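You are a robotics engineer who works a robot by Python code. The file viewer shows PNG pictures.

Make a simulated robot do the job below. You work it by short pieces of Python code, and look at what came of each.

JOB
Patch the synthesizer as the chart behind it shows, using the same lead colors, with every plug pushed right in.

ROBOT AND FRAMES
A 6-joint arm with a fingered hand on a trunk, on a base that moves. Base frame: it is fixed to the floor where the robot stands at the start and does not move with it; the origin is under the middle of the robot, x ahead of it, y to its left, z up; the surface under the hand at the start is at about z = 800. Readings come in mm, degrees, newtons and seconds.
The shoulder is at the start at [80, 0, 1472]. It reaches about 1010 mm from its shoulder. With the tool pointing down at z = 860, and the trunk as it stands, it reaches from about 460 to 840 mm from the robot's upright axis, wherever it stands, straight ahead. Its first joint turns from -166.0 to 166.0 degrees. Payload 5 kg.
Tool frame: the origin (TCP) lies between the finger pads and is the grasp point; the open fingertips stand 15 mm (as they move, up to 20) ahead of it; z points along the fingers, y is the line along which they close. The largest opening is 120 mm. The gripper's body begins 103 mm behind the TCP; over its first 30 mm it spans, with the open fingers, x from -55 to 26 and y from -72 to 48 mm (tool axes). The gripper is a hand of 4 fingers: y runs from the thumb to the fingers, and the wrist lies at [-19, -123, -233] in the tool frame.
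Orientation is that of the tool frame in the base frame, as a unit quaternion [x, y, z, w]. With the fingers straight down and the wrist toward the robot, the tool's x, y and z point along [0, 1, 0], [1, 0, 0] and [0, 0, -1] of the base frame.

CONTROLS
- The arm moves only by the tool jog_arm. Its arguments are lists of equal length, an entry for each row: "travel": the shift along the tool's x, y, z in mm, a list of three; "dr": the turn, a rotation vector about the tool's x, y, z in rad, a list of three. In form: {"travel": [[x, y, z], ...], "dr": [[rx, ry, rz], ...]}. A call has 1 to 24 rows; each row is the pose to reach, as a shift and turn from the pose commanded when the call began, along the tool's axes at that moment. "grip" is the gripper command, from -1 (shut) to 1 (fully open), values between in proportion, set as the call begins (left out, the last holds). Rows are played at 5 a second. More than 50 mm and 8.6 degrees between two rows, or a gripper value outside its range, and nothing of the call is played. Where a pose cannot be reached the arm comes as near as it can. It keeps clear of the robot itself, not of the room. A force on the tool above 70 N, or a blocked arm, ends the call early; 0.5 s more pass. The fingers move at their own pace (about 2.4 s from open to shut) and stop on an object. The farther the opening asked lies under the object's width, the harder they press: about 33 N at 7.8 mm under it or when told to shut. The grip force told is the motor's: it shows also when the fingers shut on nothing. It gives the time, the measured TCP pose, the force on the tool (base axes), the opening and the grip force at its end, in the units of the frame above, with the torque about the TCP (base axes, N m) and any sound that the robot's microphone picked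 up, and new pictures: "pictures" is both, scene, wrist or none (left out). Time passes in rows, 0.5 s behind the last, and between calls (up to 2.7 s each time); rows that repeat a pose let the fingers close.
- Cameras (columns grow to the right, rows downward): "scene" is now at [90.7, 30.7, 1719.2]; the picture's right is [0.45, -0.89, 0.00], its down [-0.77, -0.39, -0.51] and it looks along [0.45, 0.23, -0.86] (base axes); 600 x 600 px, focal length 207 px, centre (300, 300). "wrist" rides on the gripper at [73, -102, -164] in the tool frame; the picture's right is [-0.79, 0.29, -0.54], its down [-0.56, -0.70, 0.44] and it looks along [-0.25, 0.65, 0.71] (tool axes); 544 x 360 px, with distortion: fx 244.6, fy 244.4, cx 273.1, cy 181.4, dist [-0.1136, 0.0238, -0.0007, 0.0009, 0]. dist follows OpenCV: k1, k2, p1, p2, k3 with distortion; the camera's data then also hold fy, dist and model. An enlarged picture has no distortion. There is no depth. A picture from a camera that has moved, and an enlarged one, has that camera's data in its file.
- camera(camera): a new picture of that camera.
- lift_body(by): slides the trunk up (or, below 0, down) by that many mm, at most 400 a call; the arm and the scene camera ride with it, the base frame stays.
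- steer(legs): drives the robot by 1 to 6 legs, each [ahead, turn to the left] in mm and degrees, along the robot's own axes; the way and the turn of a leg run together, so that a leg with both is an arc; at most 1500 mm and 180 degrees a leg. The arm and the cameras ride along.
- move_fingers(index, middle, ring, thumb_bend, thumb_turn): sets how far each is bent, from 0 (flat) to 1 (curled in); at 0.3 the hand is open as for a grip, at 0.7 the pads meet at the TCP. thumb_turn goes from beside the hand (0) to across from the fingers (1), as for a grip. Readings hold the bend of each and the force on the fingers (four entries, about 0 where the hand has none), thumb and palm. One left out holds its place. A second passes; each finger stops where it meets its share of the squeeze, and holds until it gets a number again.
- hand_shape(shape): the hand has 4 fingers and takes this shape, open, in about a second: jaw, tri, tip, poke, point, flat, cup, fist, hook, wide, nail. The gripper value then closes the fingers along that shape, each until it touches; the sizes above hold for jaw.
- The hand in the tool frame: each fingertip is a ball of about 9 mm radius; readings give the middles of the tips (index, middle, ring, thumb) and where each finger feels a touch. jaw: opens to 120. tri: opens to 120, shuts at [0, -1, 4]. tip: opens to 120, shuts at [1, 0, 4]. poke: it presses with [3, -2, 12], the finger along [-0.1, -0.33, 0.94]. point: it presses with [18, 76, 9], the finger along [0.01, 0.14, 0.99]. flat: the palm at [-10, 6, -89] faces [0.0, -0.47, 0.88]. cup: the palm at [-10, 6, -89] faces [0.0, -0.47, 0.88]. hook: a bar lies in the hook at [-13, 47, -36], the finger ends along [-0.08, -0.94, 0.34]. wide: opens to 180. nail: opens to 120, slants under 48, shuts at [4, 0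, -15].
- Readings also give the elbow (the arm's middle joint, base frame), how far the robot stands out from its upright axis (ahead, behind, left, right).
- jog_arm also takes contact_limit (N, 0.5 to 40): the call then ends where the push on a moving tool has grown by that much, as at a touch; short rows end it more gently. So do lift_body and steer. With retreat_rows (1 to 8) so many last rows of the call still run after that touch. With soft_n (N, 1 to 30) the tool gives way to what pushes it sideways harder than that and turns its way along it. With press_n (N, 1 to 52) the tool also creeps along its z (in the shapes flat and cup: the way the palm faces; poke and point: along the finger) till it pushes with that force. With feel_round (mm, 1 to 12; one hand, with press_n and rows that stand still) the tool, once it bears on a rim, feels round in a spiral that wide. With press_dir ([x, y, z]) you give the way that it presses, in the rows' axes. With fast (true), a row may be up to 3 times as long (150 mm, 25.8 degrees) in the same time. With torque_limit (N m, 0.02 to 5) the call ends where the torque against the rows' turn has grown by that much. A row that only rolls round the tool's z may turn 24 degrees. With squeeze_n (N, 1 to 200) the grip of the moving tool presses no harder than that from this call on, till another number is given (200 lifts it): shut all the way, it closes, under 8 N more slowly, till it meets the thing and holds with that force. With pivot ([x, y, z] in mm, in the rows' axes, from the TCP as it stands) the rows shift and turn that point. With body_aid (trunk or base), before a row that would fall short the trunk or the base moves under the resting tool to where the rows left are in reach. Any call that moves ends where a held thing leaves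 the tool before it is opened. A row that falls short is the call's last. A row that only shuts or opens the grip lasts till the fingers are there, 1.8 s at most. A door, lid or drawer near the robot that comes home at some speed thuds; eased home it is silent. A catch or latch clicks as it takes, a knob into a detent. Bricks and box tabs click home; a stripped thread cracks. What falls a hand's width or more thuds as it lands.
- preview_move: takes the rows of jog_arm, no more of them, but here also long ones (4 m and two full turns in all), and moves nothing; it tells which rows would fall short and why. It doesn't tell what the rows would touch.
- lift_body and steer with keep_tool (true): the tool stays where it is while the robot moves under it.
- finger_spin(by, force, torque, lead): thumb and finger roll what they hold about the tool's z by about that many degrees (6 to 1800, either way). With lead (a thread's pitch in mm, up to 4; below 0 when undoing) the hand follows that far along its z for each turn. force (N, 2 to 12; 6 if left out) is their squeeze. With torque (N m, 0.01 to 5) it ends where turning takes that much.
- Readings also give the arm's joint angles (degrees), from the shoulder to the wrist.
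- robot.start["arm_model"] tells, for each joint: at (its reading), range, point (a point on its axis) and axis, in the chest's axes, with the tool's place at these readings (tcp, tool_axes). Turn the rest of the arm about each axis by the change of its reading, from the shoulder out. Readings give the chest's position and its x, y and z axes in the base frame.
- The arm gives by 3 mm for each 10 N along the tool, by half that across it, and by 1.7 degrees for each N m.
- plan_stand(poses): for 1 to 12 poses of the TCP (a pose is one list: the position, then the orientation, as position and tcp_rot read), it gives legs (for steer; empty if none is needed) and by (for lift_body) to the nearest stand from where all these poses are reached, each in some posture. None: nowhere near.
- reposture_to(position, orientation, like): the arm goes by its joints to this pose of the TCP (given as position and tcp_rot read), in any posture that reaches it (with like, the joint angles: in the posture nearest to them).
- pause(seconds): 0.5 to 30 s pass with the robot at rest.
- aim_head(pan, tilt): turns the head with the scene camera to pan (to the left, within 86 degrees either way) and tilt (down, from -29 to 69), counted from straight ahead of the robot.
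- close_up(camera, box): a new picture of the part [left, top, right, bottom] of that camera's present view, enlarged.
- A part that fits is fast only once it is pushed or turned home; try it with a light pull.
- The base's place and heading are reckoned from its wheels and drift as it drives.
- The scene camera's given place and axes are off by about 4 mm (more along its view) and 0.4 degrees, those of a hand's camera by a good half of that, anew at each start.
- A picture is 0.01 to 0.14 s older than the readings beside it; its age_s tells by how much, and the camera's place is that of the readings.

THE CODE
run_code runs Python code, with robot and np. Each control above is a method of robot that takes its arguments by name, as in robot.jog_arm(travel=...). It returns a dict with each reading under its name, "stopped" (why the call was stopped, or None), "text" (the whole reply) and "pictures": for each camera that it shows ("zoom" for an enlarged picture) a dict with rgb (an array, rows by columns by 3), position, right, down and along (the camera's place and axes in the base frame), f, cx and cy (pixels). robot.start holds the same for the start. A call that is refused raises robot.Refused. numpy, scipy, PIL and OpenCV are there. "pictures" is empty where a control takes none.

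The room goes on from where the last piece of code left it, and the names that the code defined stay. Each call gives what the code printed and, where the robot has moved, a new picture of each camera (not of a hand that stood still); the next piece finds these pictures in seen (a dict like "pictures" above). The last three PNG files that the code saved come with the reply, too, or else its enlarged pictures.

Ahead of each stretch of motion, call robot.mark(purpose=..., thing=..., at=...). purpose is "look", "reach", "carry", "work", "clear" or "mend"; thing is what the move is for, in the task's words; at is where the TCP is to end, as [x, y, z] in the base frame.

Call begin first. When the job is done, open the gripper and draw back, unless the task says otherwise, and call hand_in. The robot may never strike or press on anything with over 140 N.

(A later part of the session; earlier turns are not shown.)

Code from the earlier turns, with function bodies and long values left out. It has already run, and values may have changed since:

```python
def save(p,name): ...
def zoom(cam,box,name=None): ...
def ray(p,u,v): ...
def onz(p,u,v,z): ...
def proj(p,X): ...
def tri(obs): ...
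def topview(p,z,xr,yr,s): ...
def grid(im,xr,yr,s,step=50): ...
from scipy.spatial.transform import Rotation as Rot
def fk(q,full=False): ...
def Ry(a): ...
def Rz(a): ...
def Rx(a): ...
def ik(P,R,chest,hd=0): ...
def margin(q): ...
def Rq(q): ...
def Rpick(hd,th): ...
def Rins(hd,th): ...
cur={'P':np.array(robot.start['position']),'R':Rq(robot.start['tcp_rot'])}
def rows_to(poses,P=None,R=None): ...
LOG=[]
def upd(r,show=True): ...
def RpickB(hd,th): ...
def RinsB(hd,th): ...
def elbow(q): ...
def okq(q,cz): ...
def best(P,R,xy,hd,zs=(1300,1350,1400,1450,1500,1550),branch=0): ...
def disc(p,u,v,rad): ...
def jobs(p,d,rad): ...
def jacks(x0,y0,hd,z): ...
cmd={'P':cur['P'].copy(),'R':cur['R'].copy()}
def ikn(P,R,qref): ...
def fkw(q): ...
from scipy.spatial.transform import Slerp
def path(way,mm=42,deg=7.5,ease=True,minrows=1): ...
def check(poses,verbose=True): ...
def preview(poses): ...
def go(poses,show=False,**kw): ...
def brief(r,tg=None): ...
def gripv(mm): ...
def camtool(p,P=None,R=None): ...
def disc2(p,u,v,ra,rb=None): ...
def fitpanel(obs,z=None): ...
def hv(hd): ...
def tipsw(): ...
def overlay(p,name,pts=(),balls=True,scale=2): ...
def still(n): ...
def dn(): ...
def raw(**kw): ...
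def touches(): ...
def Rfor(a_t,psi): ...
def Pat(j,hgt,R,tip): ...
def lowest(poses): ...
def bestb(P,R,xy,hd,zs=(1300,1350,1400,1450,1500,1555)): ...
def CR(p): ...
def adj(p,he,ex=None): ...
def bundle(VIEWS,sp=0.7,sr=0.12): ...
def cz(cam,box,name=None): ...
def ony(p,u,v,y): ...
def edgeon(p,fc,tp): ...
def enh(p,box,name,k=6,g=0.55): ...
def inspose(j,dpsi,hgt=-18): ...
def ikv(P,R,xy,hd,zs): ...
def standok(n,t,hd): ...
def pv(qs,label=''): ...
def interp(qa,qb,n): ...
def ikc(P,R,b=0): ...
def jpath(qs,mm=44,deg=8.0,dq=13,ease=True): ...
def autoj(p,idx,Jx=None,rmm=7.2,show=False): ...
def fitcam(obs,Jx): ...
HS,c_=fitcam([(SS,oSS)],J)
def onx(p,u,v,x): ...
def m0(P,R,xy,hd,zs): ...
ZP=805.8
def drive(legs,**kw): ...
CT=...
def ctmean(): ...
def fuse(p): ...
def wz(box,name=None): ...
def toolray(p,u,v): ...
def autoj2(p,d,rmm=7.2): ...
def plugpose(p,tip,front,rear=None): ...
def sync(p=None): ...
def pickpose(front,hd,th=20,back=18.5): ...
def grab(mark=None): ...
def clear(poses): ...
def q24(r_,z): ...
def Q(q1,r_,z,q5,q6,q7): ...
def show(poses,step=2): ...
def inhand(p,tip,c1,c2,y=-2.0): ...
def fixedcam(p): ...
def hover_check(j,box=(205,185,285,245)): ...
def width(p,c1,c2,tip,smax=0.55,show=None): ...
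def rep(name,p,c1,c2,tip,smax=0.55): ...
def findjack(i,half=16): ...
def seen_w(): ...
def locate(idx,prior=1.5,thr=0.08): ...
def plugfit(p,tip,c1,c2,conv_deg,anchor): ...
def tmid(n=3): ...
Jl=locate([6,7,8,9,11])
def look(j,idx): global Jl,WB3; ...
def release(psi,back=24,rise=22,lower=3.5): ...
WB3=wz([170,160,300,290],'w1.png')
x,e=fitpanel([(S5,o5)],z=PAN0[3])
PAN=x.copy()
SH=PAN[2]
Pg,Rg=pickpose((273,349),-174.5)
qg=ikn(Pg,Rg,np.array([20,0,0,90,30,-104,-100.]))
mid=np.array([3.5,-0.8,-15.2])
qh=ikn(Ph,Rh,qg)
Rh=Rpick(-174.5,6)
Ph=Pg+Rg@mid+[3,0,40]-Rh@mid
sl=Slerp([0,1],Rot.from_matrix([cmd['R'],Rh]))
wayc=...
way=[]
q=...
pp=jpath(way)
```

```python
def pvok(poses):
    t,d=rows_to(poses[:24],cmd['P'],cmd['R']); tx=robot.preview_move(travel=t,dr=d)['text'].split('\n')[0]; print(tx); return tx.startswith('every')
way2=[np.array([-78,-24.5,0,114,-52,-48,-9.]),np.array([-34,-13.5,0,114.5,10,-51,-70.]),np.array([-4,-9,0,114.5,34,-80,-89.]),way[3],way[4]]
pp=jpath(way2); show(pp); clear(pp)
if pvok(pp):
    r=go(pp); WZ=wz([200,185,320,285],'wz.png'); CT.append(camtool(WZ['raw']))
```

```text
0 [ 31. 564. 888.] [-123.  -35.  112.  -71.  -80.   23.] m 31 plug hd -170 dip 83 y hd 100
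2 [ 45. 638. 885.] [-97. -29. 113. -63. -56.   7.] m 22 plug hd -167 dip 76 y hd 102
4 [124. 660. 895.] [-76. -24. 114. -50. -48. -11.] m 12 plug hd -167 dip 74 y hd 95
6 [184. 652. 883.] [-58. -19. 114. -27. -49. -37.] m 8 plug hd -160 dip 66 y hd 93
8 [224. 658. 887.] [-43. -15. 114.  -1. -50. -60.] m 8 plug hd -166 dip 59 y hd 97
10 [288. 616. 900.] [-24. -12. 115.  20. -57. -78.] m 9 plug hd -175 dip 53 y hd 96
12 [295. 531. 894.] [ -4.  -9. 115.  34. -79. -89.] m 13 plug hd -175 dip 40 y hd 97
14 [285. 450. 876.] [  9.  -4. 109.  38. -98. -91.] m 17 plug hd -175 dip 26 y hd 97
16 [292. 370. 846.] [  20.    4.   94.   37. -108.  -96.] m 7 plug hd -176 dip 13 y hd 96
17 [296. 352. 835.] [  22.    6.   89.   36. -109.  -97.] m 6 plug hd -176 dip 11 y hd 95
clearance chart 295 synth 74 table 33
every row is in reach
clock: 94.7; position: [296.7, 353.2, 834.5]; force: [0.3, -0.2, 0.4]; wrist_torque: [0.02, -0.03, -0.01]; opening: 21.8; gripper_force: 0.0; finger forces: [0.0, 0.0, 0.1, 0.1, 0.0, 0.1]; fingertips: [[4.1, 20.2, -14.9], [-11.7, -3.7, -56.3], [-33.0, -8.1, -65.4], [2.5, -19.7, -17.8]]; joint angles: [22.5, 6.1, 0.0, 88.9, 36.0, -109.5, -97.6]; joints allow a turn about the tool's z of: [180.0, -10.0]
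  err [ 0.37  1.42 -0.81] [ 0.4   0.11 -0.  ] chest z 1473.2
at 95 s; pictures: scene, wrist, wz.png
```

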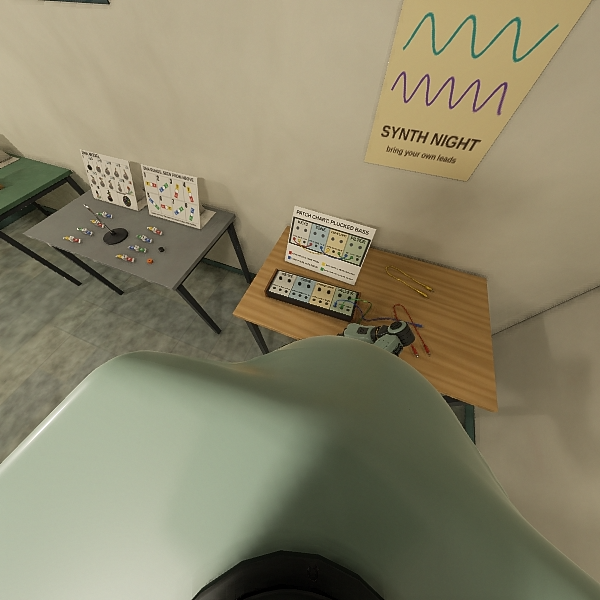

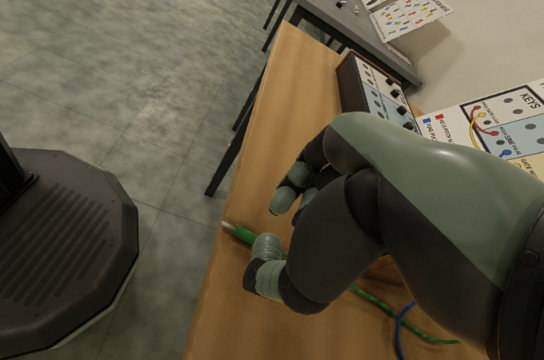

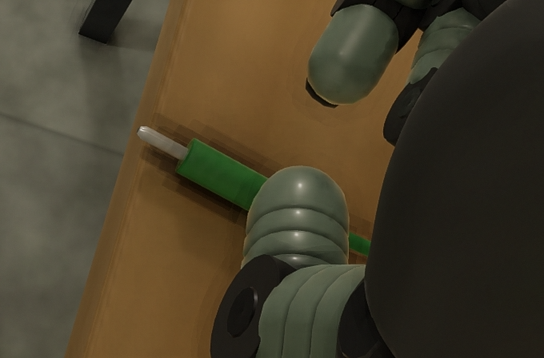

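```python
fG,hG=plugpose(WZ,(138,131),(185,158)); e1_=onz(WZ,(194+265)/2*0+194,139,ZP); 
A_=onz(WZ,194,139,ZP); B_=onz(WZ,266,177,ZP); C_=onz(WZ,177,173,ZP); D_=onz(WZ,247,211,ZP)
h1_=np.degrees(np.arctan2(*(A_-B_)[[1,0]])); h2_=np.degrees(np.arctan2(*(C_-D_)[[1,0]])); print(h1_,h2_)
hG=np.mean([hG%360,h1_%360,h2_%360])
sync(WZ); Pg,Rg=pickpose(fG,hG); print(Pg,hG)
sl=Slerp([0,1],Rot.from_matrix([cmd['R'],Rg]))
pp=path([(Pg+[0,0,20]+(cmd['P']-Pg)*[0.3,0.3,0],sl(0.75).as_matrix()),(Pg+[0,0,4],Rg)],mm=18,deg=5); show(pp,1)
if pvok(pp+[(Pg,Rg)]):
    r=go(pp); WL2=wz([225,185,325,275],'wl.png'); CT.append(camtool(WL2['raw']))
```

```text
tip [260.86 352.83 805.8 ] front [274.75 353.83 805.8 ] len 13.928284463783298 0.0 hd -175.86847370594518
-173.34848158945752 -174.5893151391391
[291.19 356.19 795.32] 185.39790985515273
0 [296. 353. 832.] [  22.    7.   87.   36. -110.  -97.] m 5 plug hd -176 dip 8 y hd 95
1 [294. 355. 823.] [  21.   10.   81.   34. -111.  -95.] m 4 plug hd -176 dip 3 y hd 95
2 [292. 356. 808.] [  21.   13.   74.   33. -111.  -94.] m 4 plug hd -176 dip -1 y hd 95
3 [291. 356. 799.] [  20.   14.   70.   33. -110.  -94.] m 5 plug hd -176 dip -3 y hd 95
every row is in reach
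clock: 95.9; position: [291.8, 355.7, 797.8]; force: [-0.9, 0.2, 0.9]; wrist_torque: [-0.02, 0.02, -0.01]; opening: 21.8; gripper_force: 0.0; finger forces: [0.1, 0.1, 0.0, 0.0, 0.1, 0.0]; fingertips: [[4.1, 20.2, -14.9], [-11.7, -3.7, -56.3], [-33.0, -8.1, -65.4], [2.5, -19.7, -17.8]]; joint angles: [20.0, 13.7, 0.0, 70.4, 32.2, -109.7, -94.3]; joints allow a turn about the tool's z of: [180.0, -20.0]
  err [ 0.61 -0.49 -1.52] [-0.52 -0.19  0.17] chest z 1473.2
at 96 s; pictures: scene, wrist, wl.png
```

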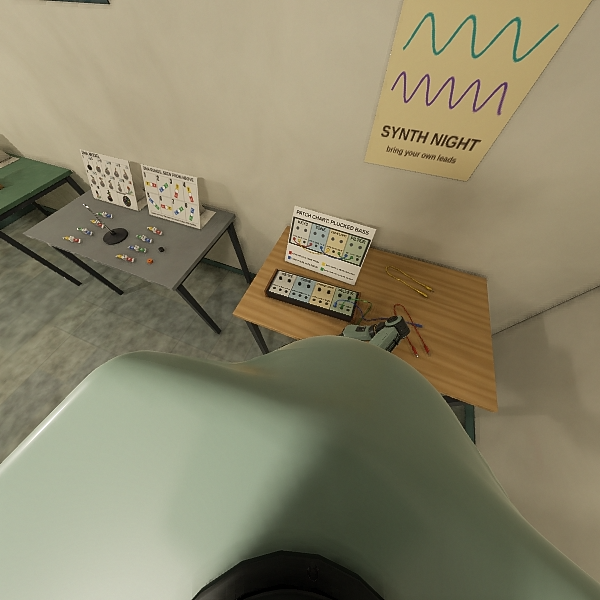

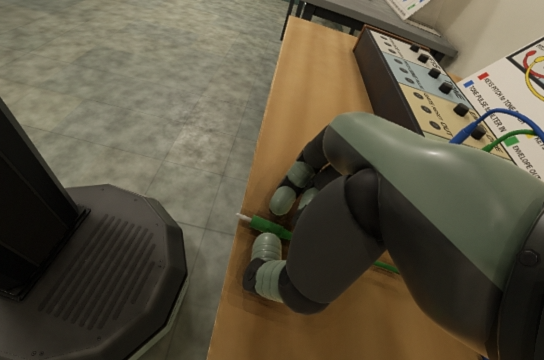

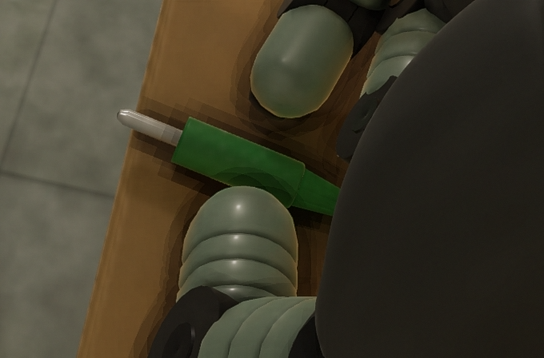

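```python
r=grab()
WM2=wz([225,185,325,275],'wm.png')
a_t=np.array([0.95,0.03,0.31]); tip_t=np.array([34,-2,0.5])
for dpsi in (-10,-15,-20,-25):
    Ri=Rfor(a_t,SH+dpsi)
    print(dpsi,[np.round(ikn(Pat(8,h,Ri,tip_t),Ri,np.array([0,-10,0,95,60,-30,-140.]))[[0,1,3,4,5,6]]) for h in (25,-19)])
```

```text
clock: 97.2; position: [291.6, 354.8, 794.5]; force: [-0.1, 0.7, 0.5]; mean force: [0.06, -0.04, 0.27]; wrist_torque: [0.0, -0.03, -0.02]; opening: 21.8; gripper_force: 0.1; finger forces: [0.3, 0.1, 0.0, 0.1, 0.3, 0.1]; fingertips: [[4.1, 20.2, -14.9], [-11.7, -3.7, -56.3], [-33.0, -8.1, -65.4], [2.5, -19.7, -17.8]]; joint angles: [19.9, 13.9, 0.0, 69.4, 32.1, -108.9, -94.8]; joints allow a turn about the tool's z of: [180.0, -20.0]
clock: 98.0; position: [291.7, 354.8, 794.2]; force: [-1.6, 0.8, 3.2]; mean force: [-0.01, 0.13, 2.04]; wrist_torque: [0.02, -0.04, -0.02]; opening: 21.7; gripper_force: 0.0; finger forces: [1.4, 0.1, 0.0, 0.0, 0.9, 0.0]; fingertips: [[4.1, 20.2, -14.9], [-11.7, -3.7, -56.3], [-33.0, -8.1, -65.4], [3.3, -21.6, -16.6]]; touch: [[-1.5, 17.3, -7.1], -, -, [-2.4, -12.3, -7.5]]; joint angles: [20.0, 13.9, 0.0, 69.3, 32.1, -108.8, -94.8]; joints allow a turn about the tool's z of: [180.0, -20.0]
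touch [array([293.79, 372.46, 800.18]), None, None, array([297.65, 343.1 , 800.6 ])]
clock: 99.5; position: [293.1, 354.2, 793.8]; force: [-0.1, 0.3, 2.9]; mean force: [0.26, -0.22, 3.22]; wrist_torque: [-0.04, -0.02, -0.02]; opening: 4.3; gripper_force: 5.1; finger forces: [3.9, 0.0, 0.1, 0.0, 5.0, 0.1]; fingertips: [[4.7, 8.4, -14.5], [-12.3, -4.3, -58.2], [-32.7, -8.2, -69.0], [2.6, -13.9, -16.7]]; touch: [[4.0, 3.5, -12.3], -, -, [1.3, -6.2, -10.7]]; joint angles: [20.0, 13.8, 0.0, 69.4, 32.1, -108.8, -94.8]; joints allow a turn about the tool's z of: [180.0, -20.0]
touch [array([293.11, 357.87, 806.69]), None, None, array([296.05, 348.38, 804.39])]
-10 [array([  -5.,  -11.,   97.,   67.,  -32., -152.]), array([  -5.,   -9.,   88.,   78.,  -30., -166.])]
-15 [array([  -9.,  -12.,   98.,   60.,  -24., -144.]), array([  -9.,  -10.,   89.,   76.,  -22., -162.])]
-20 [array([ -13.,  -12.,   98.,   46.,  -17., -129.]), array([ -13.,  -11.,   89.,   70.,  -13., -153.])]
-25 [array([-17., -12.,  98.,  17., -12., -98.]), array([ -17.,  -11.,   89.,   40.,   -5., -121.])]
at 100 s; pictures: scene, wrist, wm.png
```

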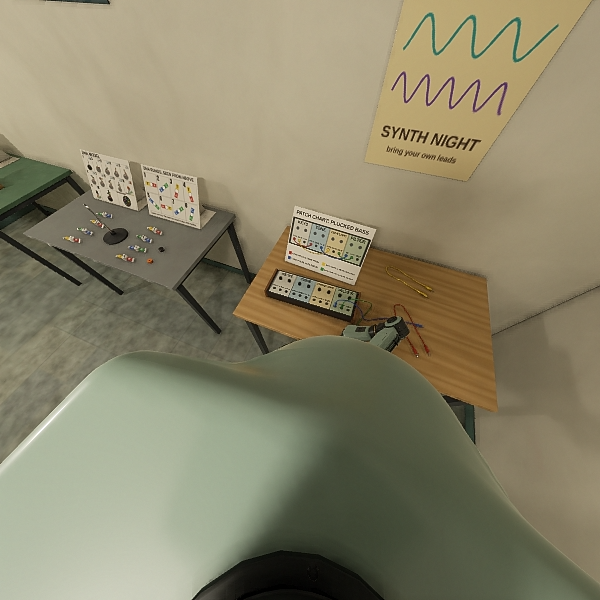

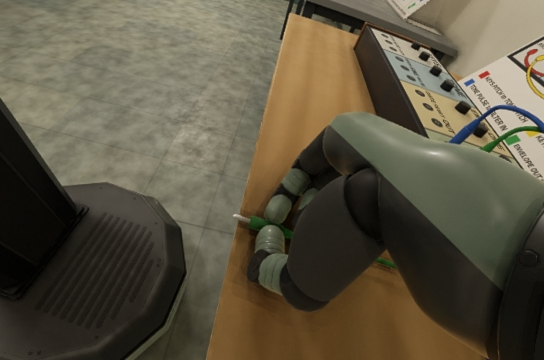

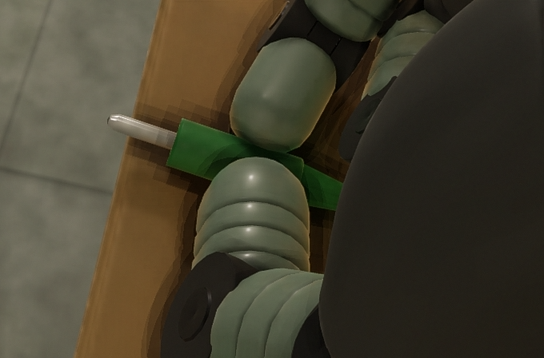

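```python
PSI=SH-15; Ri=Rfor(a_t,PSI); Pi=Pat(8,20,Ri,tip_t)
robot.mark(purpose='carry',thing='green lead plug',at=[float(v) for v in Pi])
P1=cmd['P'].copy(); R1=cmd['R'].copy(); sl=Slerp([0,1],Rot.from_matrix([R1,Ri]))
lift=[(P1+[0,0,k],R1) for k in (0,2,8,16)]
cmd['P']=P1+[0,0,16]
pa=path([(P1+[10,15,55],sl(0.17).as_matrix()),(np.array([355,440,915.]),sl(0.5).as_matrix()),(Pi+[-12,-20,28],sl(0.88).as_matrix()),(Pi,Ri)],deg=7); cmd['P']=P1
show(pa); clear(pa[2:])
if pvok(lift+pa):
    r=go(lift+pa,grip=-1,squeeze_n=20)
    los=hv(PSI+33); lft=hv(PSI+123); look(8,[4,5,6,7,8,11])
```

```text
0 [294. 356. 818.] [  20.   11.   78.   33. -111.  -94.] m 4 plug hd -176 dip 2 y hd 96
2 [304. 370. 851.] [  20.    5.   94.   36. -108.  -95.] m 7 plug hd -176 dip 15 y hd 95
4 [324. 397. 884.] [  17.    0.  105.   38. -102.  -96.] m 13 plug hd -176 dip 28 y hd 95
6 [349. 432. 911.] [ 12.  -4. 112.  38. -91. -98.] m 21 plug hd -176 dip 41 y hd 95
8 [372. 466. 923.] [   7.   -8.  115.   37.  -76. -103.] m 15 plug hd -176 dip 54 y hd 94
10 [394. 501. 932.] [   1.  -10.  113.   38.  -58. -109.] m 11 plug hd -176 dip 67 y hd 94
12 [413. 532. 934.] [  -5.  -12.  108.   42.  -40. -120.] m 9 plug hd -176 dip 80 y hd 93
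14 [423. 549. 907.] [  -9.  -12.   97.   62.  -24. -146.] m 9 plug hd 113 dip 89 y hd 93
clearance chart 199 synth 17 table 48
every row is in reach
clock: 103.8; position: [423.3, 550.2, 904.5]; force: [0.4, 1.0, -0.6]; wrist_torque: [0.03, -0.04, 0.01]; opening: 0.2; gripper_force: 9.2; finger forces: [19.6, 0.1, 0.0, 0.0, 20.4, 0.1]; fingertips: [[5.7, 7.8, -14.1], [-10.8, -3.1, -69.2], [-33.2, -5.2, -77.7], [2.1, -13.0, -15.1]]; touch: [[4.0, 2.1, -10.3], -, -, [1.7, -6.3, -10.1]]; joint angles: [-9.3, -11.6, 0.0, 97.2, 59.8, -23.5, -143.3]; joints allow a turn about the tool's z of: [0.0, -160.0]
  err [ 0.21  1.07 -2.02] [ 0.21  0.52 -0.47] chest z 1473.2
  jack 4 score 0.54 off (left,vert) [ 0.39 -0.54]
  jack 5 score 0.55 off (left,vert) [ 0.43 -0.63]
  jack 6 score 0.51 off (left,vert) [ 0.61 -0.6 ]
  jack 7 score 0.54 off (left,vert) [ 0.52 -0.6 ]
  jack 8 score 0.55 off (left,vert) [ 0.61 -0.6 ]
  fit [-0.13  0.74 -0.55 -0.02  0.03 -0.02] cost 2.2 res [-0.26 -0.22  0.62 -0.01 -0.38  1.06  0.23 -0.59 -0.08  0.09]
tip-J [-0.92  0.48 18.48] depth -0.5 left 0.9 tip expected at px [ 90.9  210.33]
at 104 s; pictures: scene, wrist, e1.png
```

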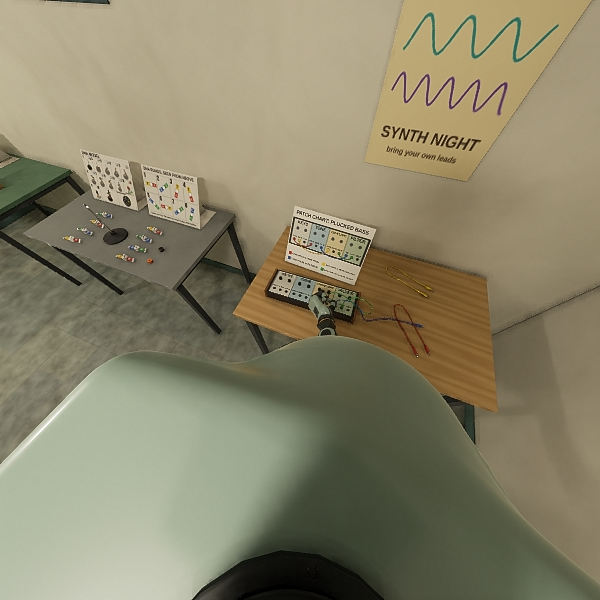

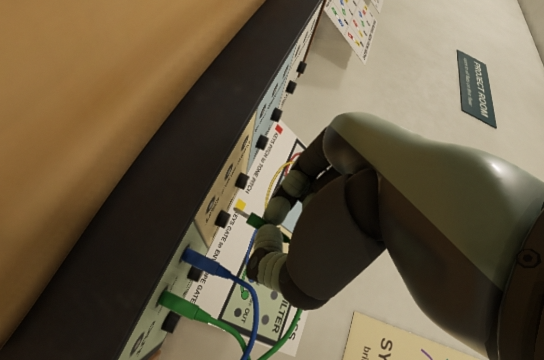

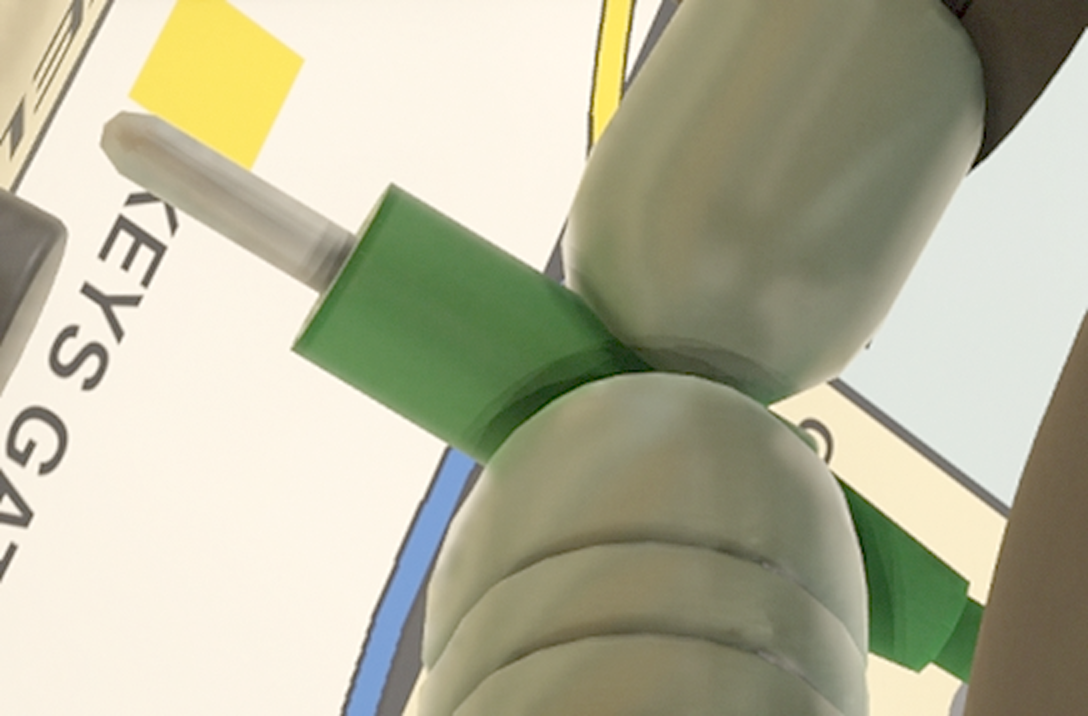

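```python
T_,a_=plugfit(WB3,(107/2,124/2),(392/2,183/2),(293/2,349/2),-4.8,tmid(1)*0.5+0.5*np.array([2.0,-2.6,-9.2]))
d=WB3['TP']+WB3['TR']@T_-Jl[8]; print('tip-J',d,'depth %.1f left %.1f'%(d@los,d@lft),'axis',WB3['TR']@a_)
S4=adj(zoom('scene',[300,270,390,345],'s4.png'),HS)
```

```text
a [0.98 0.07 0.16] theta 9.2 tip [36.31 -0.12 -4.16] front [22.73 -1.04 -6.36] tip len 13.8 pinch behind front 20.6 miss 0.1
tip-J [-6.15  2.1  17.73] depth -3.7 left 5.3 axis [-0.16  0.03 -0.99]
at 104 s; pictures: s4.png
```

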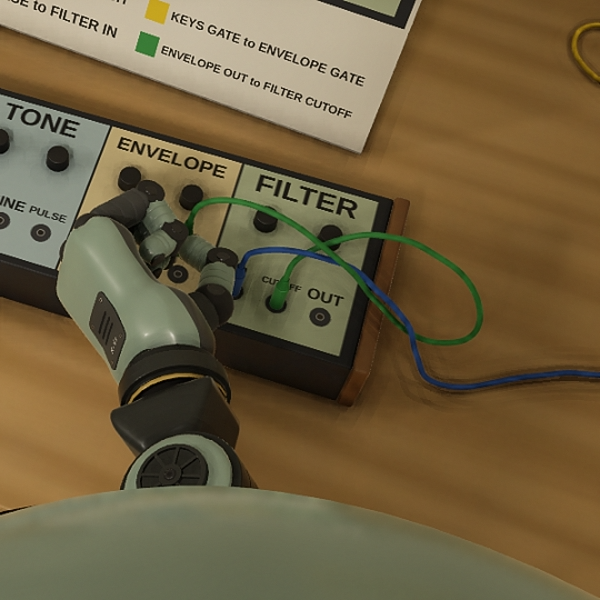

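```python
J=Jl.copy(); a_t=a_; tip_t=T_; sync(WB3)
a_use=np.array([np.cos(np.radians(13.5)),0.06,np.sin(np.radians(13.5))])
Ri=Rfor(a_use,PSI); lowest([(Pat(8,-19,Ri,tip_t),Ri)]); print(ikn(Pat(8,-19,Ri,tip_t),Ri,cur['q']))
pp=path([(Pat(8,8,Ri,tip_t),Ri),(Pat(8,2.5,Ri,tip_t),Ri)],mm=7,deg=2)
r=go(pp); look(8,[4,5,6,7,8])
```

```text
cam [254. 437. 842.]; camc [264. 436. 822.]; wrist [210. 420. 949.]; knuck [320. 583. 861.]; thenar [335. 484. 868.]; ring [403. 561. 920.]; 
[  -9.28  -10.17    0.     86.75   89.32  -19.88 -178.56]
clock: 105.5; position: [425.7, 548.2, 892.7]; force: [0.0, -0.3, -0.4]; wrist_torque: [0.05, 0.0, -0.01]; opening: 0.9; gripper_force: 9.6; finger forces: [7.8, 0.0, 0.0, 0.0, 9.2, 0.0]; fingertips: [[5.0, 8.0, -14.1], [-10.9, -3.1, -70.4], [-33.2, -5.2, -77.7], [4.8, -13.4, -15.7]]; touch: [[4.5, 1.4, -10.6], -, -, [2.3, -6.1, -9.4]]; joint angles: [-9.1, -11.2, 0.0, 91.7, 79.3, -20.7, -168.0]; joints allow a turn about the tool's z of: [0.0, 0.0]
  err [ 0.24 -0.93  2.48] [ 0.13 -0.24  0.18] chest z 1473.2
  jack 4 score 0.43 off (left,vert) [-0.29  0.84]
  jack 5 score 0.44 off (left,vert) [-0.11  0.87]
  jack 6 score 0.40 off (left,vert) [-0.24  0.93]
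  jack 7 score 0.38 off (left,vert) [-0.24  0.96]
  jack 8 score 0.41 off (left,vert) [-0.43  0.9 ]
  fit [-0.94 -0.39  0.86 -0.   -0.05 -0.18] cost 3.9 res [ 0.64 -0.69 -0.31  1.09 -0.07 -0.19 -0.72  0.38  0.46 -0.3 ]
tip-J [0.94 0.11 3.11] depth 0.8 left -0.5 tip expected at px [108.58 125.15]
at 106 s; pictures: scene, wrist, e1.png
```

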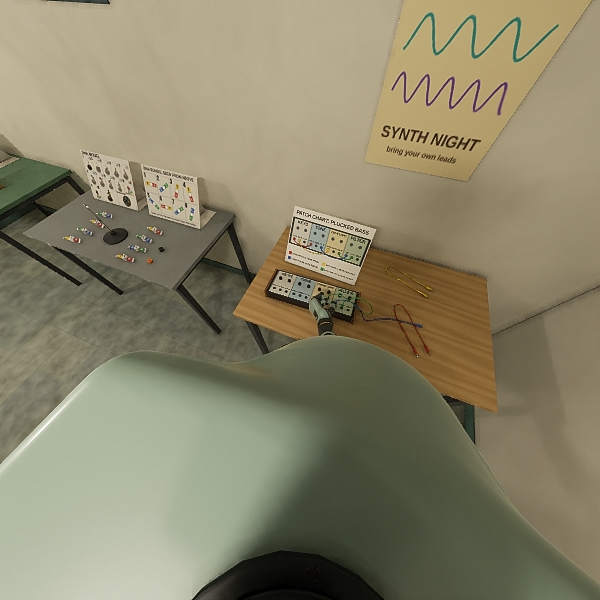

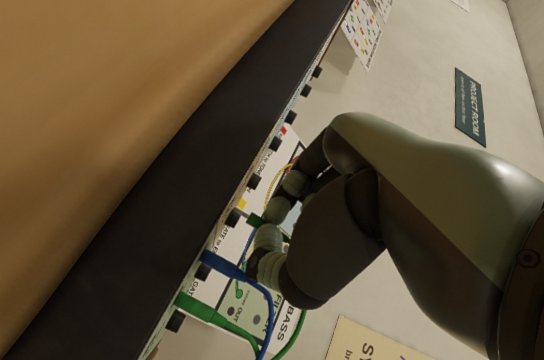

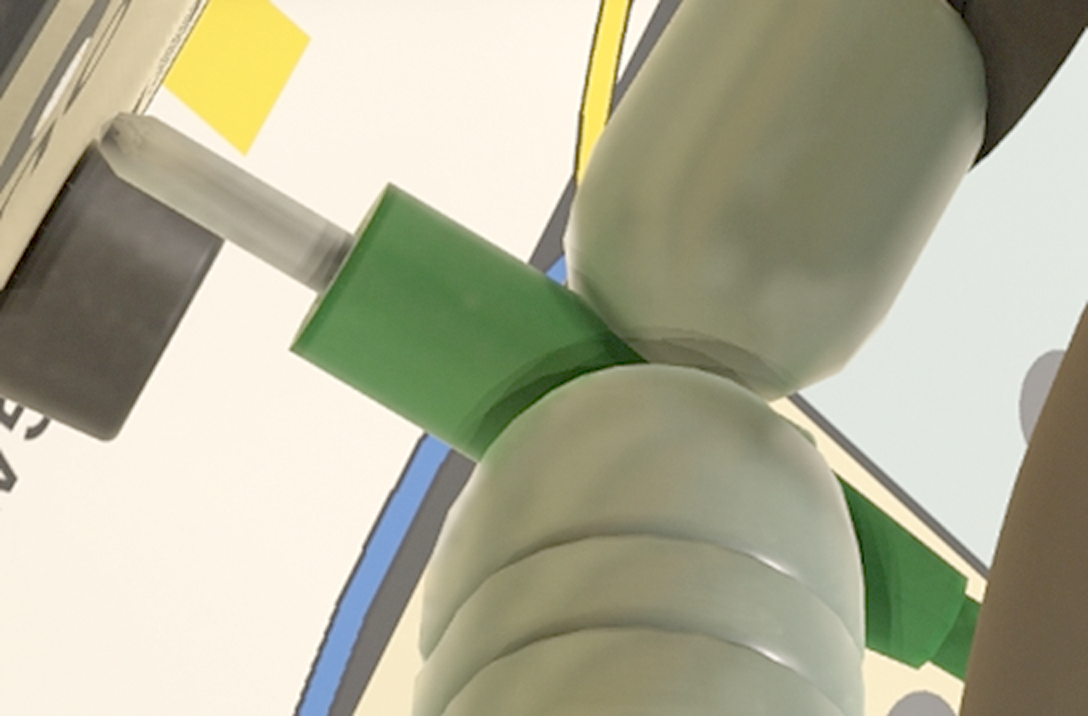

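```python
robot.mark(purpose='work',thing='green plug into ENVELOPE OUT',at=[float(v) for v in Pat(8,-14,Ri,tip_t)])
J=Jl.copy()
P1=cmd['P'].copy(); R1=cmd['R'].copy(); dv=lft*0.7-los*0.6
r=go([(P1+dv-[0,0,1.5],R1)])
WB3=wz([222,194,290,240]); enh(WB3,[0,0,544,358],'e2.png',2,0.5)
r=raw(**still(6),press_n=2.5,press_dir=dn())
WB3=wz([222,194,290,240]); enh(WB3,[0,0,544,358],'e1.png',2,0.5)
```

```text
clock: 106.0; position: [425.7, 549.8, 890.5]; force: [0.2, -0.9, 0.1]; wrist_torque: [0.06, 0.03, 0.01]; opening: 0.9; gripper_force: 9.1; finger forces: [7.8, 0.0, 0.0, 0.0, 9.2, 0.1]; fingertips: [[5.0, 8.0, -14.1], [-10.9, -3.1, -70.4], [-33.2, -5.2, -77.7], [4.8, -13.4, -15.7]]; touch: [[4.8, 1.6, -10.3], -, -, [2.4, -6.2, -10.0]]; joint angles: [-9.2, -11.2, 0.0, 91.5, 79.7, -20.5, -168.3]; joints allow a turn about the tool's z of: [0.0, 0.0]
  err [1.14 0.45 1.78] [ 0.13 -0.08  0.18] chest z 1473.2
clock: 107.7; position: [424.1, 548.8, 888.7]; force: [-1.0, 2.1, 1.9]; mean force: [-0.18, 0.33, 1.78]; wrist_torque: [0.04, 0.02, -0.04]; opening: 0.0; gripper_force: 19.9; finger forces: [16.8, 0.1, 0.0, 0.0, 14.7, 0.0]; fingertips: [[7.8, 8.1, -13.4], [-10.9, -3.1, -70.4], [-33.2, -5.2, -77.7], [3.6, -11.7, -16.7]]; touch: [[8.2, 2.3, -8.3], -, -, [4.4, -5.4, -8.3]]; joint angles: [-9.3, -11.1, 0.0, 91.0, 80.8, -20.4, -169.4]; joints allow a turn about the tool's z of: [0.0, 0.0]
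at 108 s; pictures: scene, wrist, e2.png, e1.png
```

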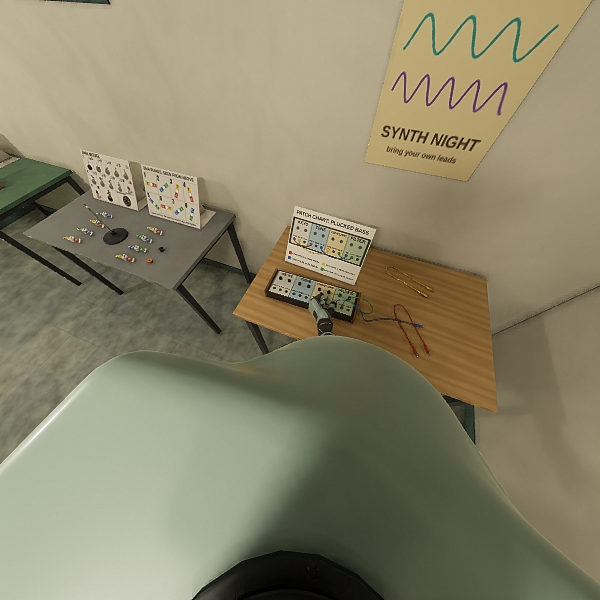

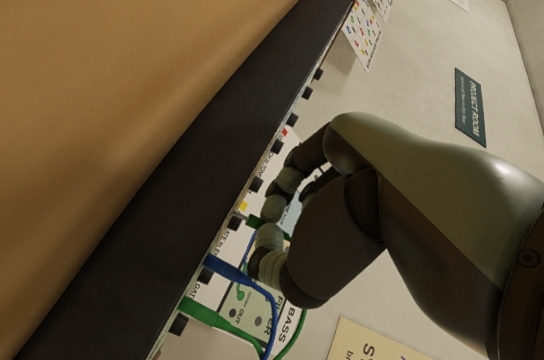

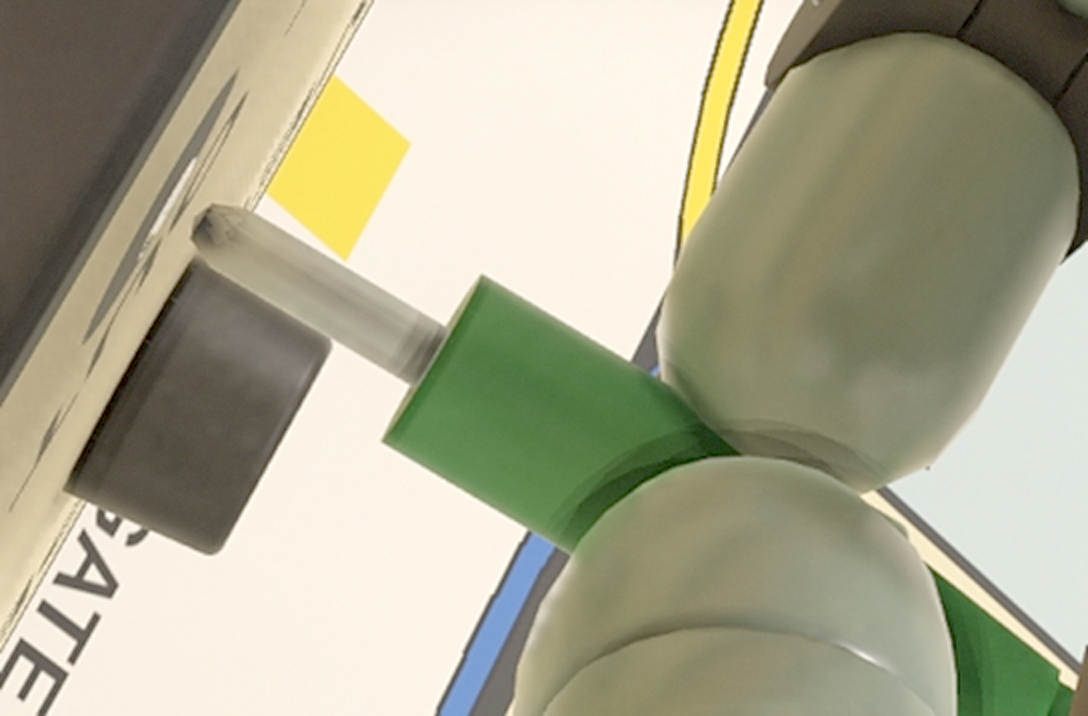

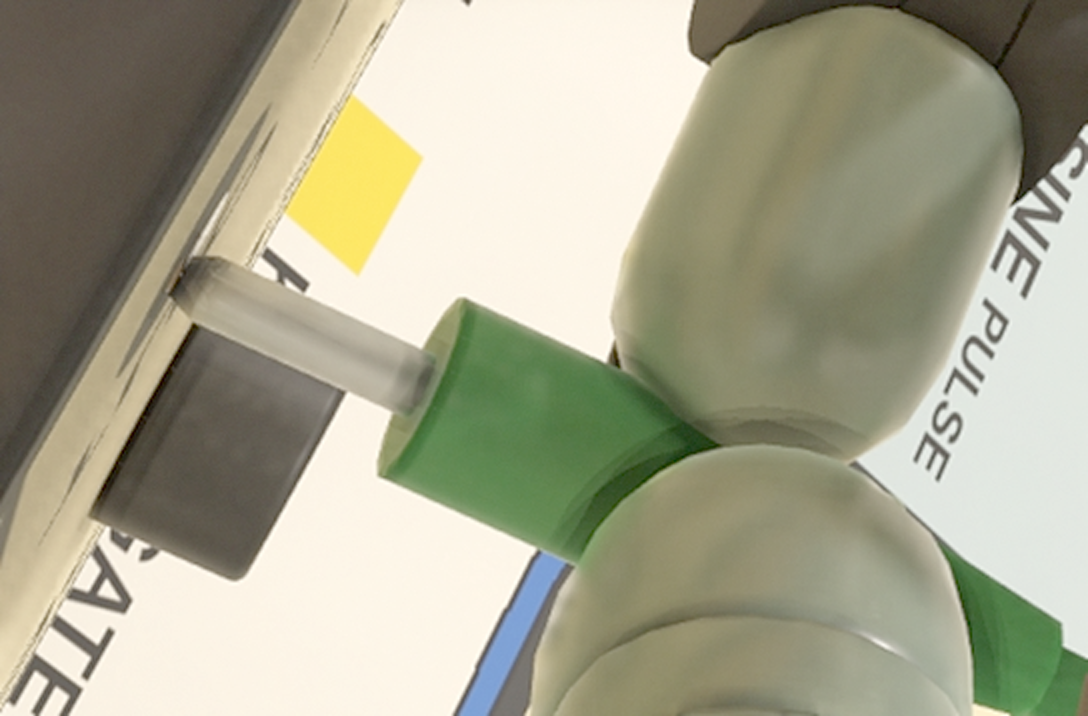

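```python
SF=adj(zoom('scene',[313,289,333,309]),HS); enh(SF,[230,250,370,410],'e2.png',4)
r=go([(cmd['P']+[0,0,2],cmd['R']),(cmd['P']+[0,0,4],cmd['R']),(cmd['P']+[0,0,4],cmd['R'])],squeeze_n=9)
look(8,[4,5,6,7,8])
SF=adj(zoom('scene',[313,289,333,309]),HS); enh(SF,[230,250,370,410],'e3.png',4)
```

```text
clock: 109.6; position: [424.7, 547.7, 890.9]; force: [-0.5, 0.0, -0.4]; wrist_torque: [0.0, 0.01, 0.03]; opening: 0.8; gripper_force: 4.3; finger forces: [4.6, 0.0, 0.1, 0.0, 4.7, 0.1]; fingertips: [[6.2, 8.0, -13.9], [-11.4, -2.6, -67.6], [-32.8, -6.0, -75.4], [3.3, -13.2, -16.7]]; touch: [[3.4, 1.9, -8.8], -, -, [2.3, -5.8, -9.2]]; joint angles: [-9.1, -11.3, 0.0, 91.8, 79.1, -20.6, -167.7]; joints allow a turn about the tool's z of: [0.0, 0.0]
  err [ 0.6 -1.1 -1.8] [-0.16 -0.07  0.02] chest z 1473.2
  jack 4 score 0.41 off (left,vert) [-0.38 -1.2 ]
  jack 5 score 0.42 off (left,vert) [-0.42 -1.17]
  jack 6 score 0.37 off (left,vert) [-0.56 -1.11]
  jack 7 score 0.28 off (left,vert) [-0.65 -1.05]
  jack 8 score 0.33 off (left,vert) [-0.7  -1.02]
  fit [ 0.18 -0.78 -0.75 -0.11  0.02  0.02] cost 1.3 res [ 0.21  0.05 -0.05  0.28 -0.09 -0.2  -0.17 -0.39  0.16  0.27]
tip-J [-0.33 -0.23  2.42] depth -0.4 left 0.0 tip expected at px [110.32 125.49]
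at 110 s; pictures: scene, wrist, e2.png, e1.png, e3.png
```

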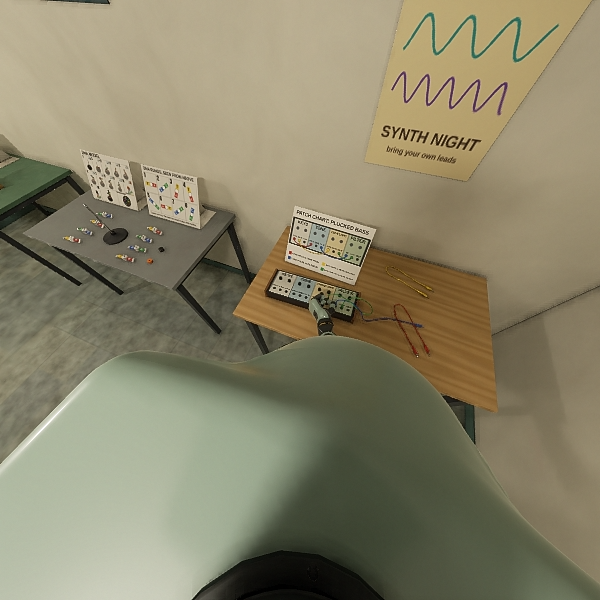

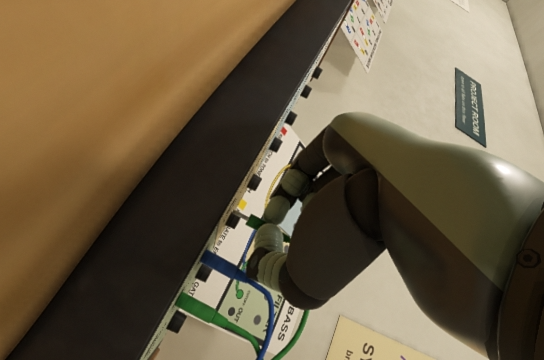

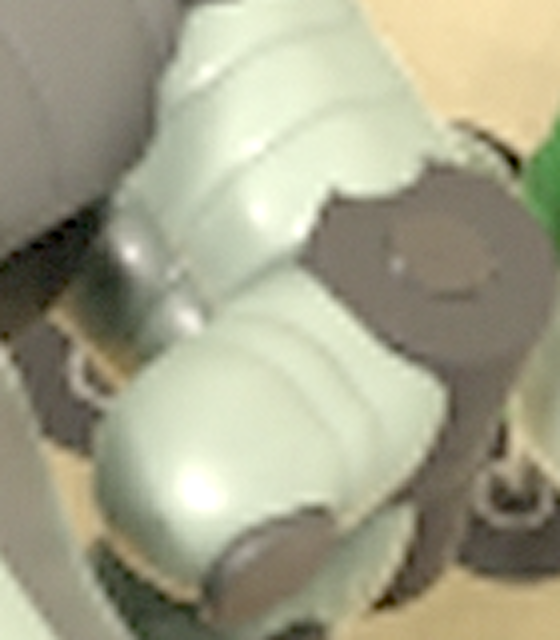

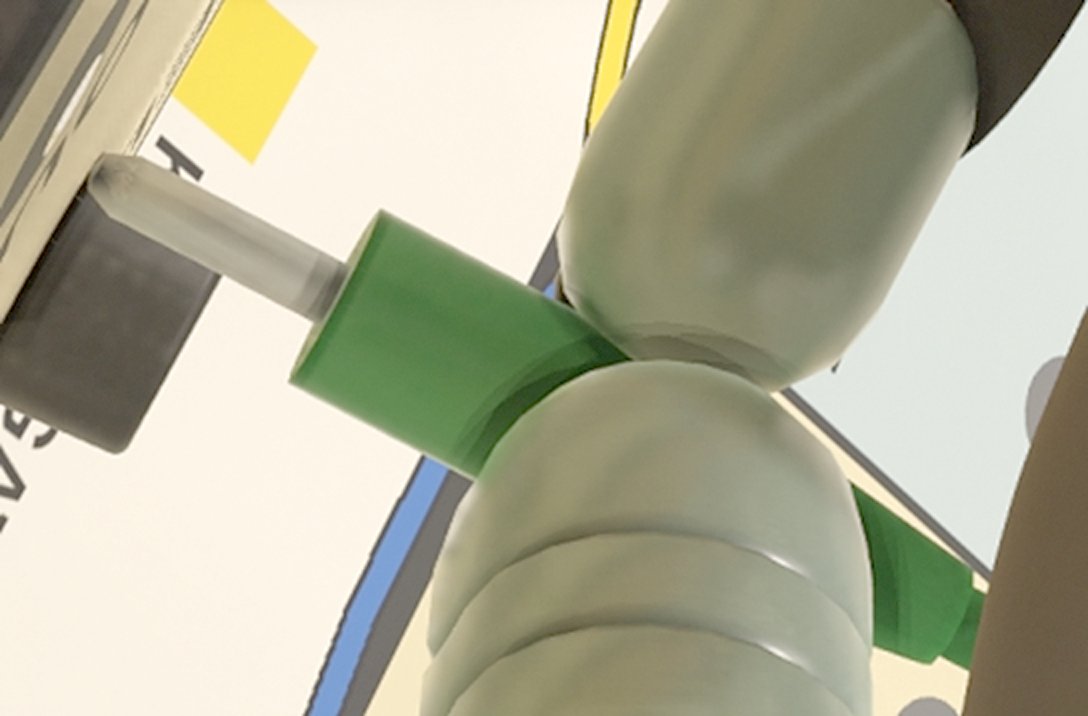

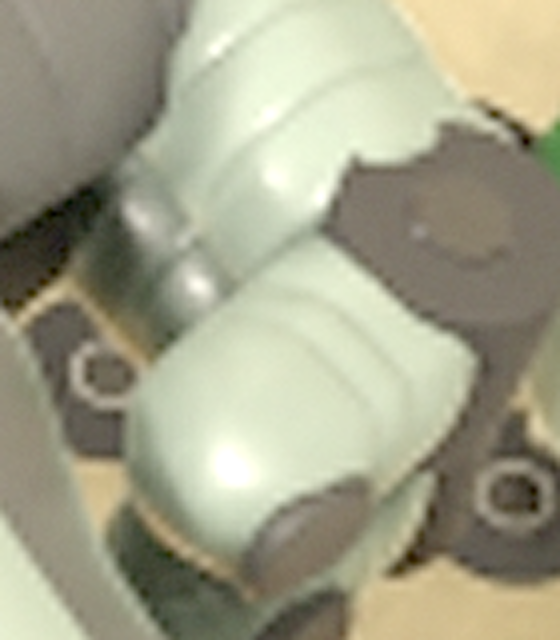

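```python
T_,a_=plugfit(WB3,(94/2,172/2),(382/2,209/2),(290/2,381/2),-7.5,tmid(1)*0.5+0.5*np.array([2.8,-2.4,-9.2]))
d=WB3['TP']+WB3['TR']@T_-Jl[8]; print('tip-J',d,'depth %.1f left %.1f'%(d@los,d@lft),'axis',WB3['TR']@a_)
SF=adj(zoom('scene',[315,288,335,308]),HS); enh(SF,[260,190,400,400],'e3.png',4)
c=proj(SF,Jl[8]); print((c-[260,190])*4, [(proj(SF,WB3['TP']+WB3['TR']@(T_-a_*s))-c)*4 for s in (0,14,40,51)])
```

```text
a [ 0.99 -0.02  0.16] theta 9.1 tip [35.91 -2.7  -3.87] front [22.51 -2.47 -6.  ] tip len 13.6 pinch behind front 19.9 miss 0.1
tip-J [ 0.18 -2.76  2.89] depth -1.5 left -2.3 axis [-0.07 -0.08 -0.99]
[272.08 822.7 ] [array([36.25, -1.2 ]), array([  52.85, -110.39]), array([  84.71, -319.93]), array([  98.61, -411.33])]
at 110 s; pictures: e3.png
```

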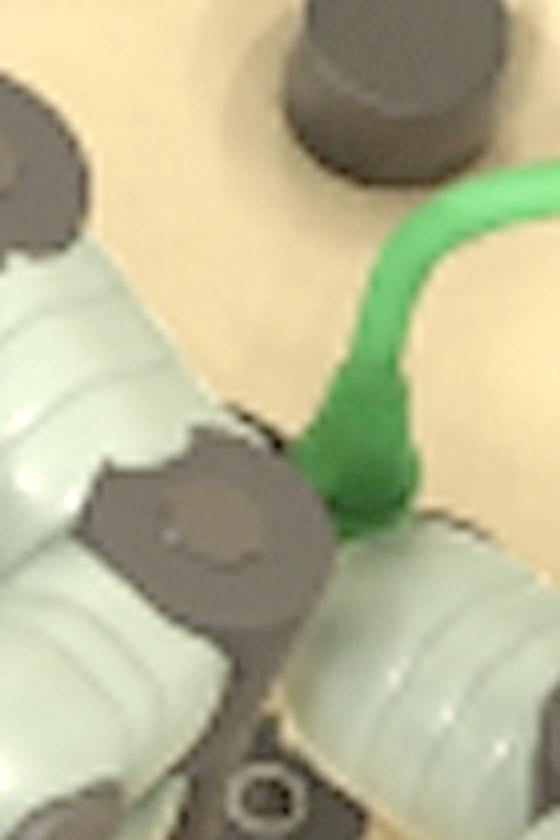

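```python
def anchor(n=2):
    L=[l['touch'] for l in LOG if l.get('touch') and l['touch'][0] is not None and l['touch'][3] is not None][-n:]
    m=np.mean([(np.array(t[0])+np.array(t[3]))/2 for t in L],0); sp=np.mean([np.linalg.norm((np.array(t[0])-np.array(t[3]))[1:]) for t in L])
    off=np.sqrt(max(4.75**2-(sp/2)**2,0)); print('touch mid',m,'spacing %.1f out %.1f'%(sp,off)); return m+np.array([-0.25,0,0.97])*off*0.85
T_,a_=plugfit(WB3,(94/2,172/2),(382/2,209/2),(290/2,381/2),-7.5,anchor(2))
d=WB3['TP']+WB3['TR']@T_-Jl[8]; print('tip-J',d,'depth %.1f left %.1f'%(d@los,d@lft),'axis',WB3['TR']@a_)
for yy in (0.06,0.02,-0.02):
  for th in (13.5,16,19):
    R=Rfor([np.cos(np.radians(th)),yy,np.sin(np.radians(th))],PSI); print(yy,th,np.round(ikn(Pat(8,0,R,T_),R,cur['q'])[4:]),np.round(ikn(Pat(8,-19,R,T_),R,cur['q'])[4:]))
```

```text
touch mid [ 4.57 -1.75 -8.65] spacing 7.7 out 2.8
a [ 0.99 -0.02  0.16] theta 9.1 tip [35.46 -1.46 -1.82] front [21.88 -1.23 -3.99] tip len 13.7 pinch behind front 18.0 miss 0.9
tip-J [ 2.21 -1.41  2.78] depth 1.0 left -2.4 axis [-0.07 -0.08 -0.99]
0.06 13.5 [  80.  -20. -169.] [  89.  -20. -178.]
0.06 16 [  71.  -21. -158.] [  79.  -20. -167.]
0.06 19 [  61.  -23. -146.] [  68.  -22. -154.]
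0.02 13.5 [  86.  -21. -173.] [ 95. -21. 178.]
0.02 16 [  77.  -22. -163.] [  85.  -21. -171.]
0.02 19 [  67.  -24. -151.] [  74.  -23. -159.]
-0.02 13.5 [  92.  -22. -177.] [-80.  23.  -6.]
-0.02 16 [  83.  -23. -167.] [  91.  -23. -175.]
-0.02 19 [  73.  -24. -155.] [  80.  -24. -163.]
at 110 s; pictures: none, as the robot has not moved
```

```python
J=Jl.copy(); a_t=a_; tip_t=T_-np.array([-0.18,0.5,0.85])*0.3
r=go([(cmd['P']+lft*2.5-los*0.7-[0,0,0.8],cmd['R'])])
look(8,[4,5,6,7,8])
SF=adj(zoom('scene',[315,288,335,308]),HS); enh(SF,[260,260,400,410],'e3.png',4)
```

```text
clock: 110.3; position: [423.2, 551.0, 889.6]; force: [-0.6, 0.3, -0.3]; wrist_torque: [0.01, 0.04, -0.01]; opening: 0.9; gripper_force: 4.4; finger forces: [3.3, 0.1, 0.0, 0.0, 3.6, 0.0]; fingertips: [[5.2, 7.5, -13.7], [-10.7, -4.0, -65.5], [-33.3, -6.2, -74.8], [3.3, -13.2, -16.7]]; touch: [[1.4, 1.7, -8.1], -, -, [1.1, -6.2, -9.2]]; joint angles: [-9.7, -11.4, 0.0, 91.8, 79.3, -20.1, -167.9]; joints allow a turn about the tool's z of: [0.0, 0.0]
  err [ 1.13  0.59 -2.3 ] [-0.16 -0.07  0.02] chest z 1473.2
  jack 4 score 0.40 off (left,vert) [ 0.88 -0.45]
  jack 5 score 0.42 off (left,vert) [ 0.92 -0.45]
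  jack 6 score 0.35 off (left,vert) [ 1.19 -0.39]
  jack 7 score 0.33 off (left,vert) [ 1.37 -0.39]
  jack 8 score 0.41 off (left,vert) [ 1.42 -0.39]
  fit [-0.3   1.71 -0.31 -0.05  0.01 -0.04] cost 2.2 res [-0.02  0.24  0.6  -0.62 -0.36  0.03 -0.46  0.59  0.33 -0.24]
tip-J [0.32 0.44 2.57] depth 0.5 left 0.2 tip expected at px [ 94.07 172.48]
at 110 s; pictures: scene, wrist, e1.png, e3.png
```

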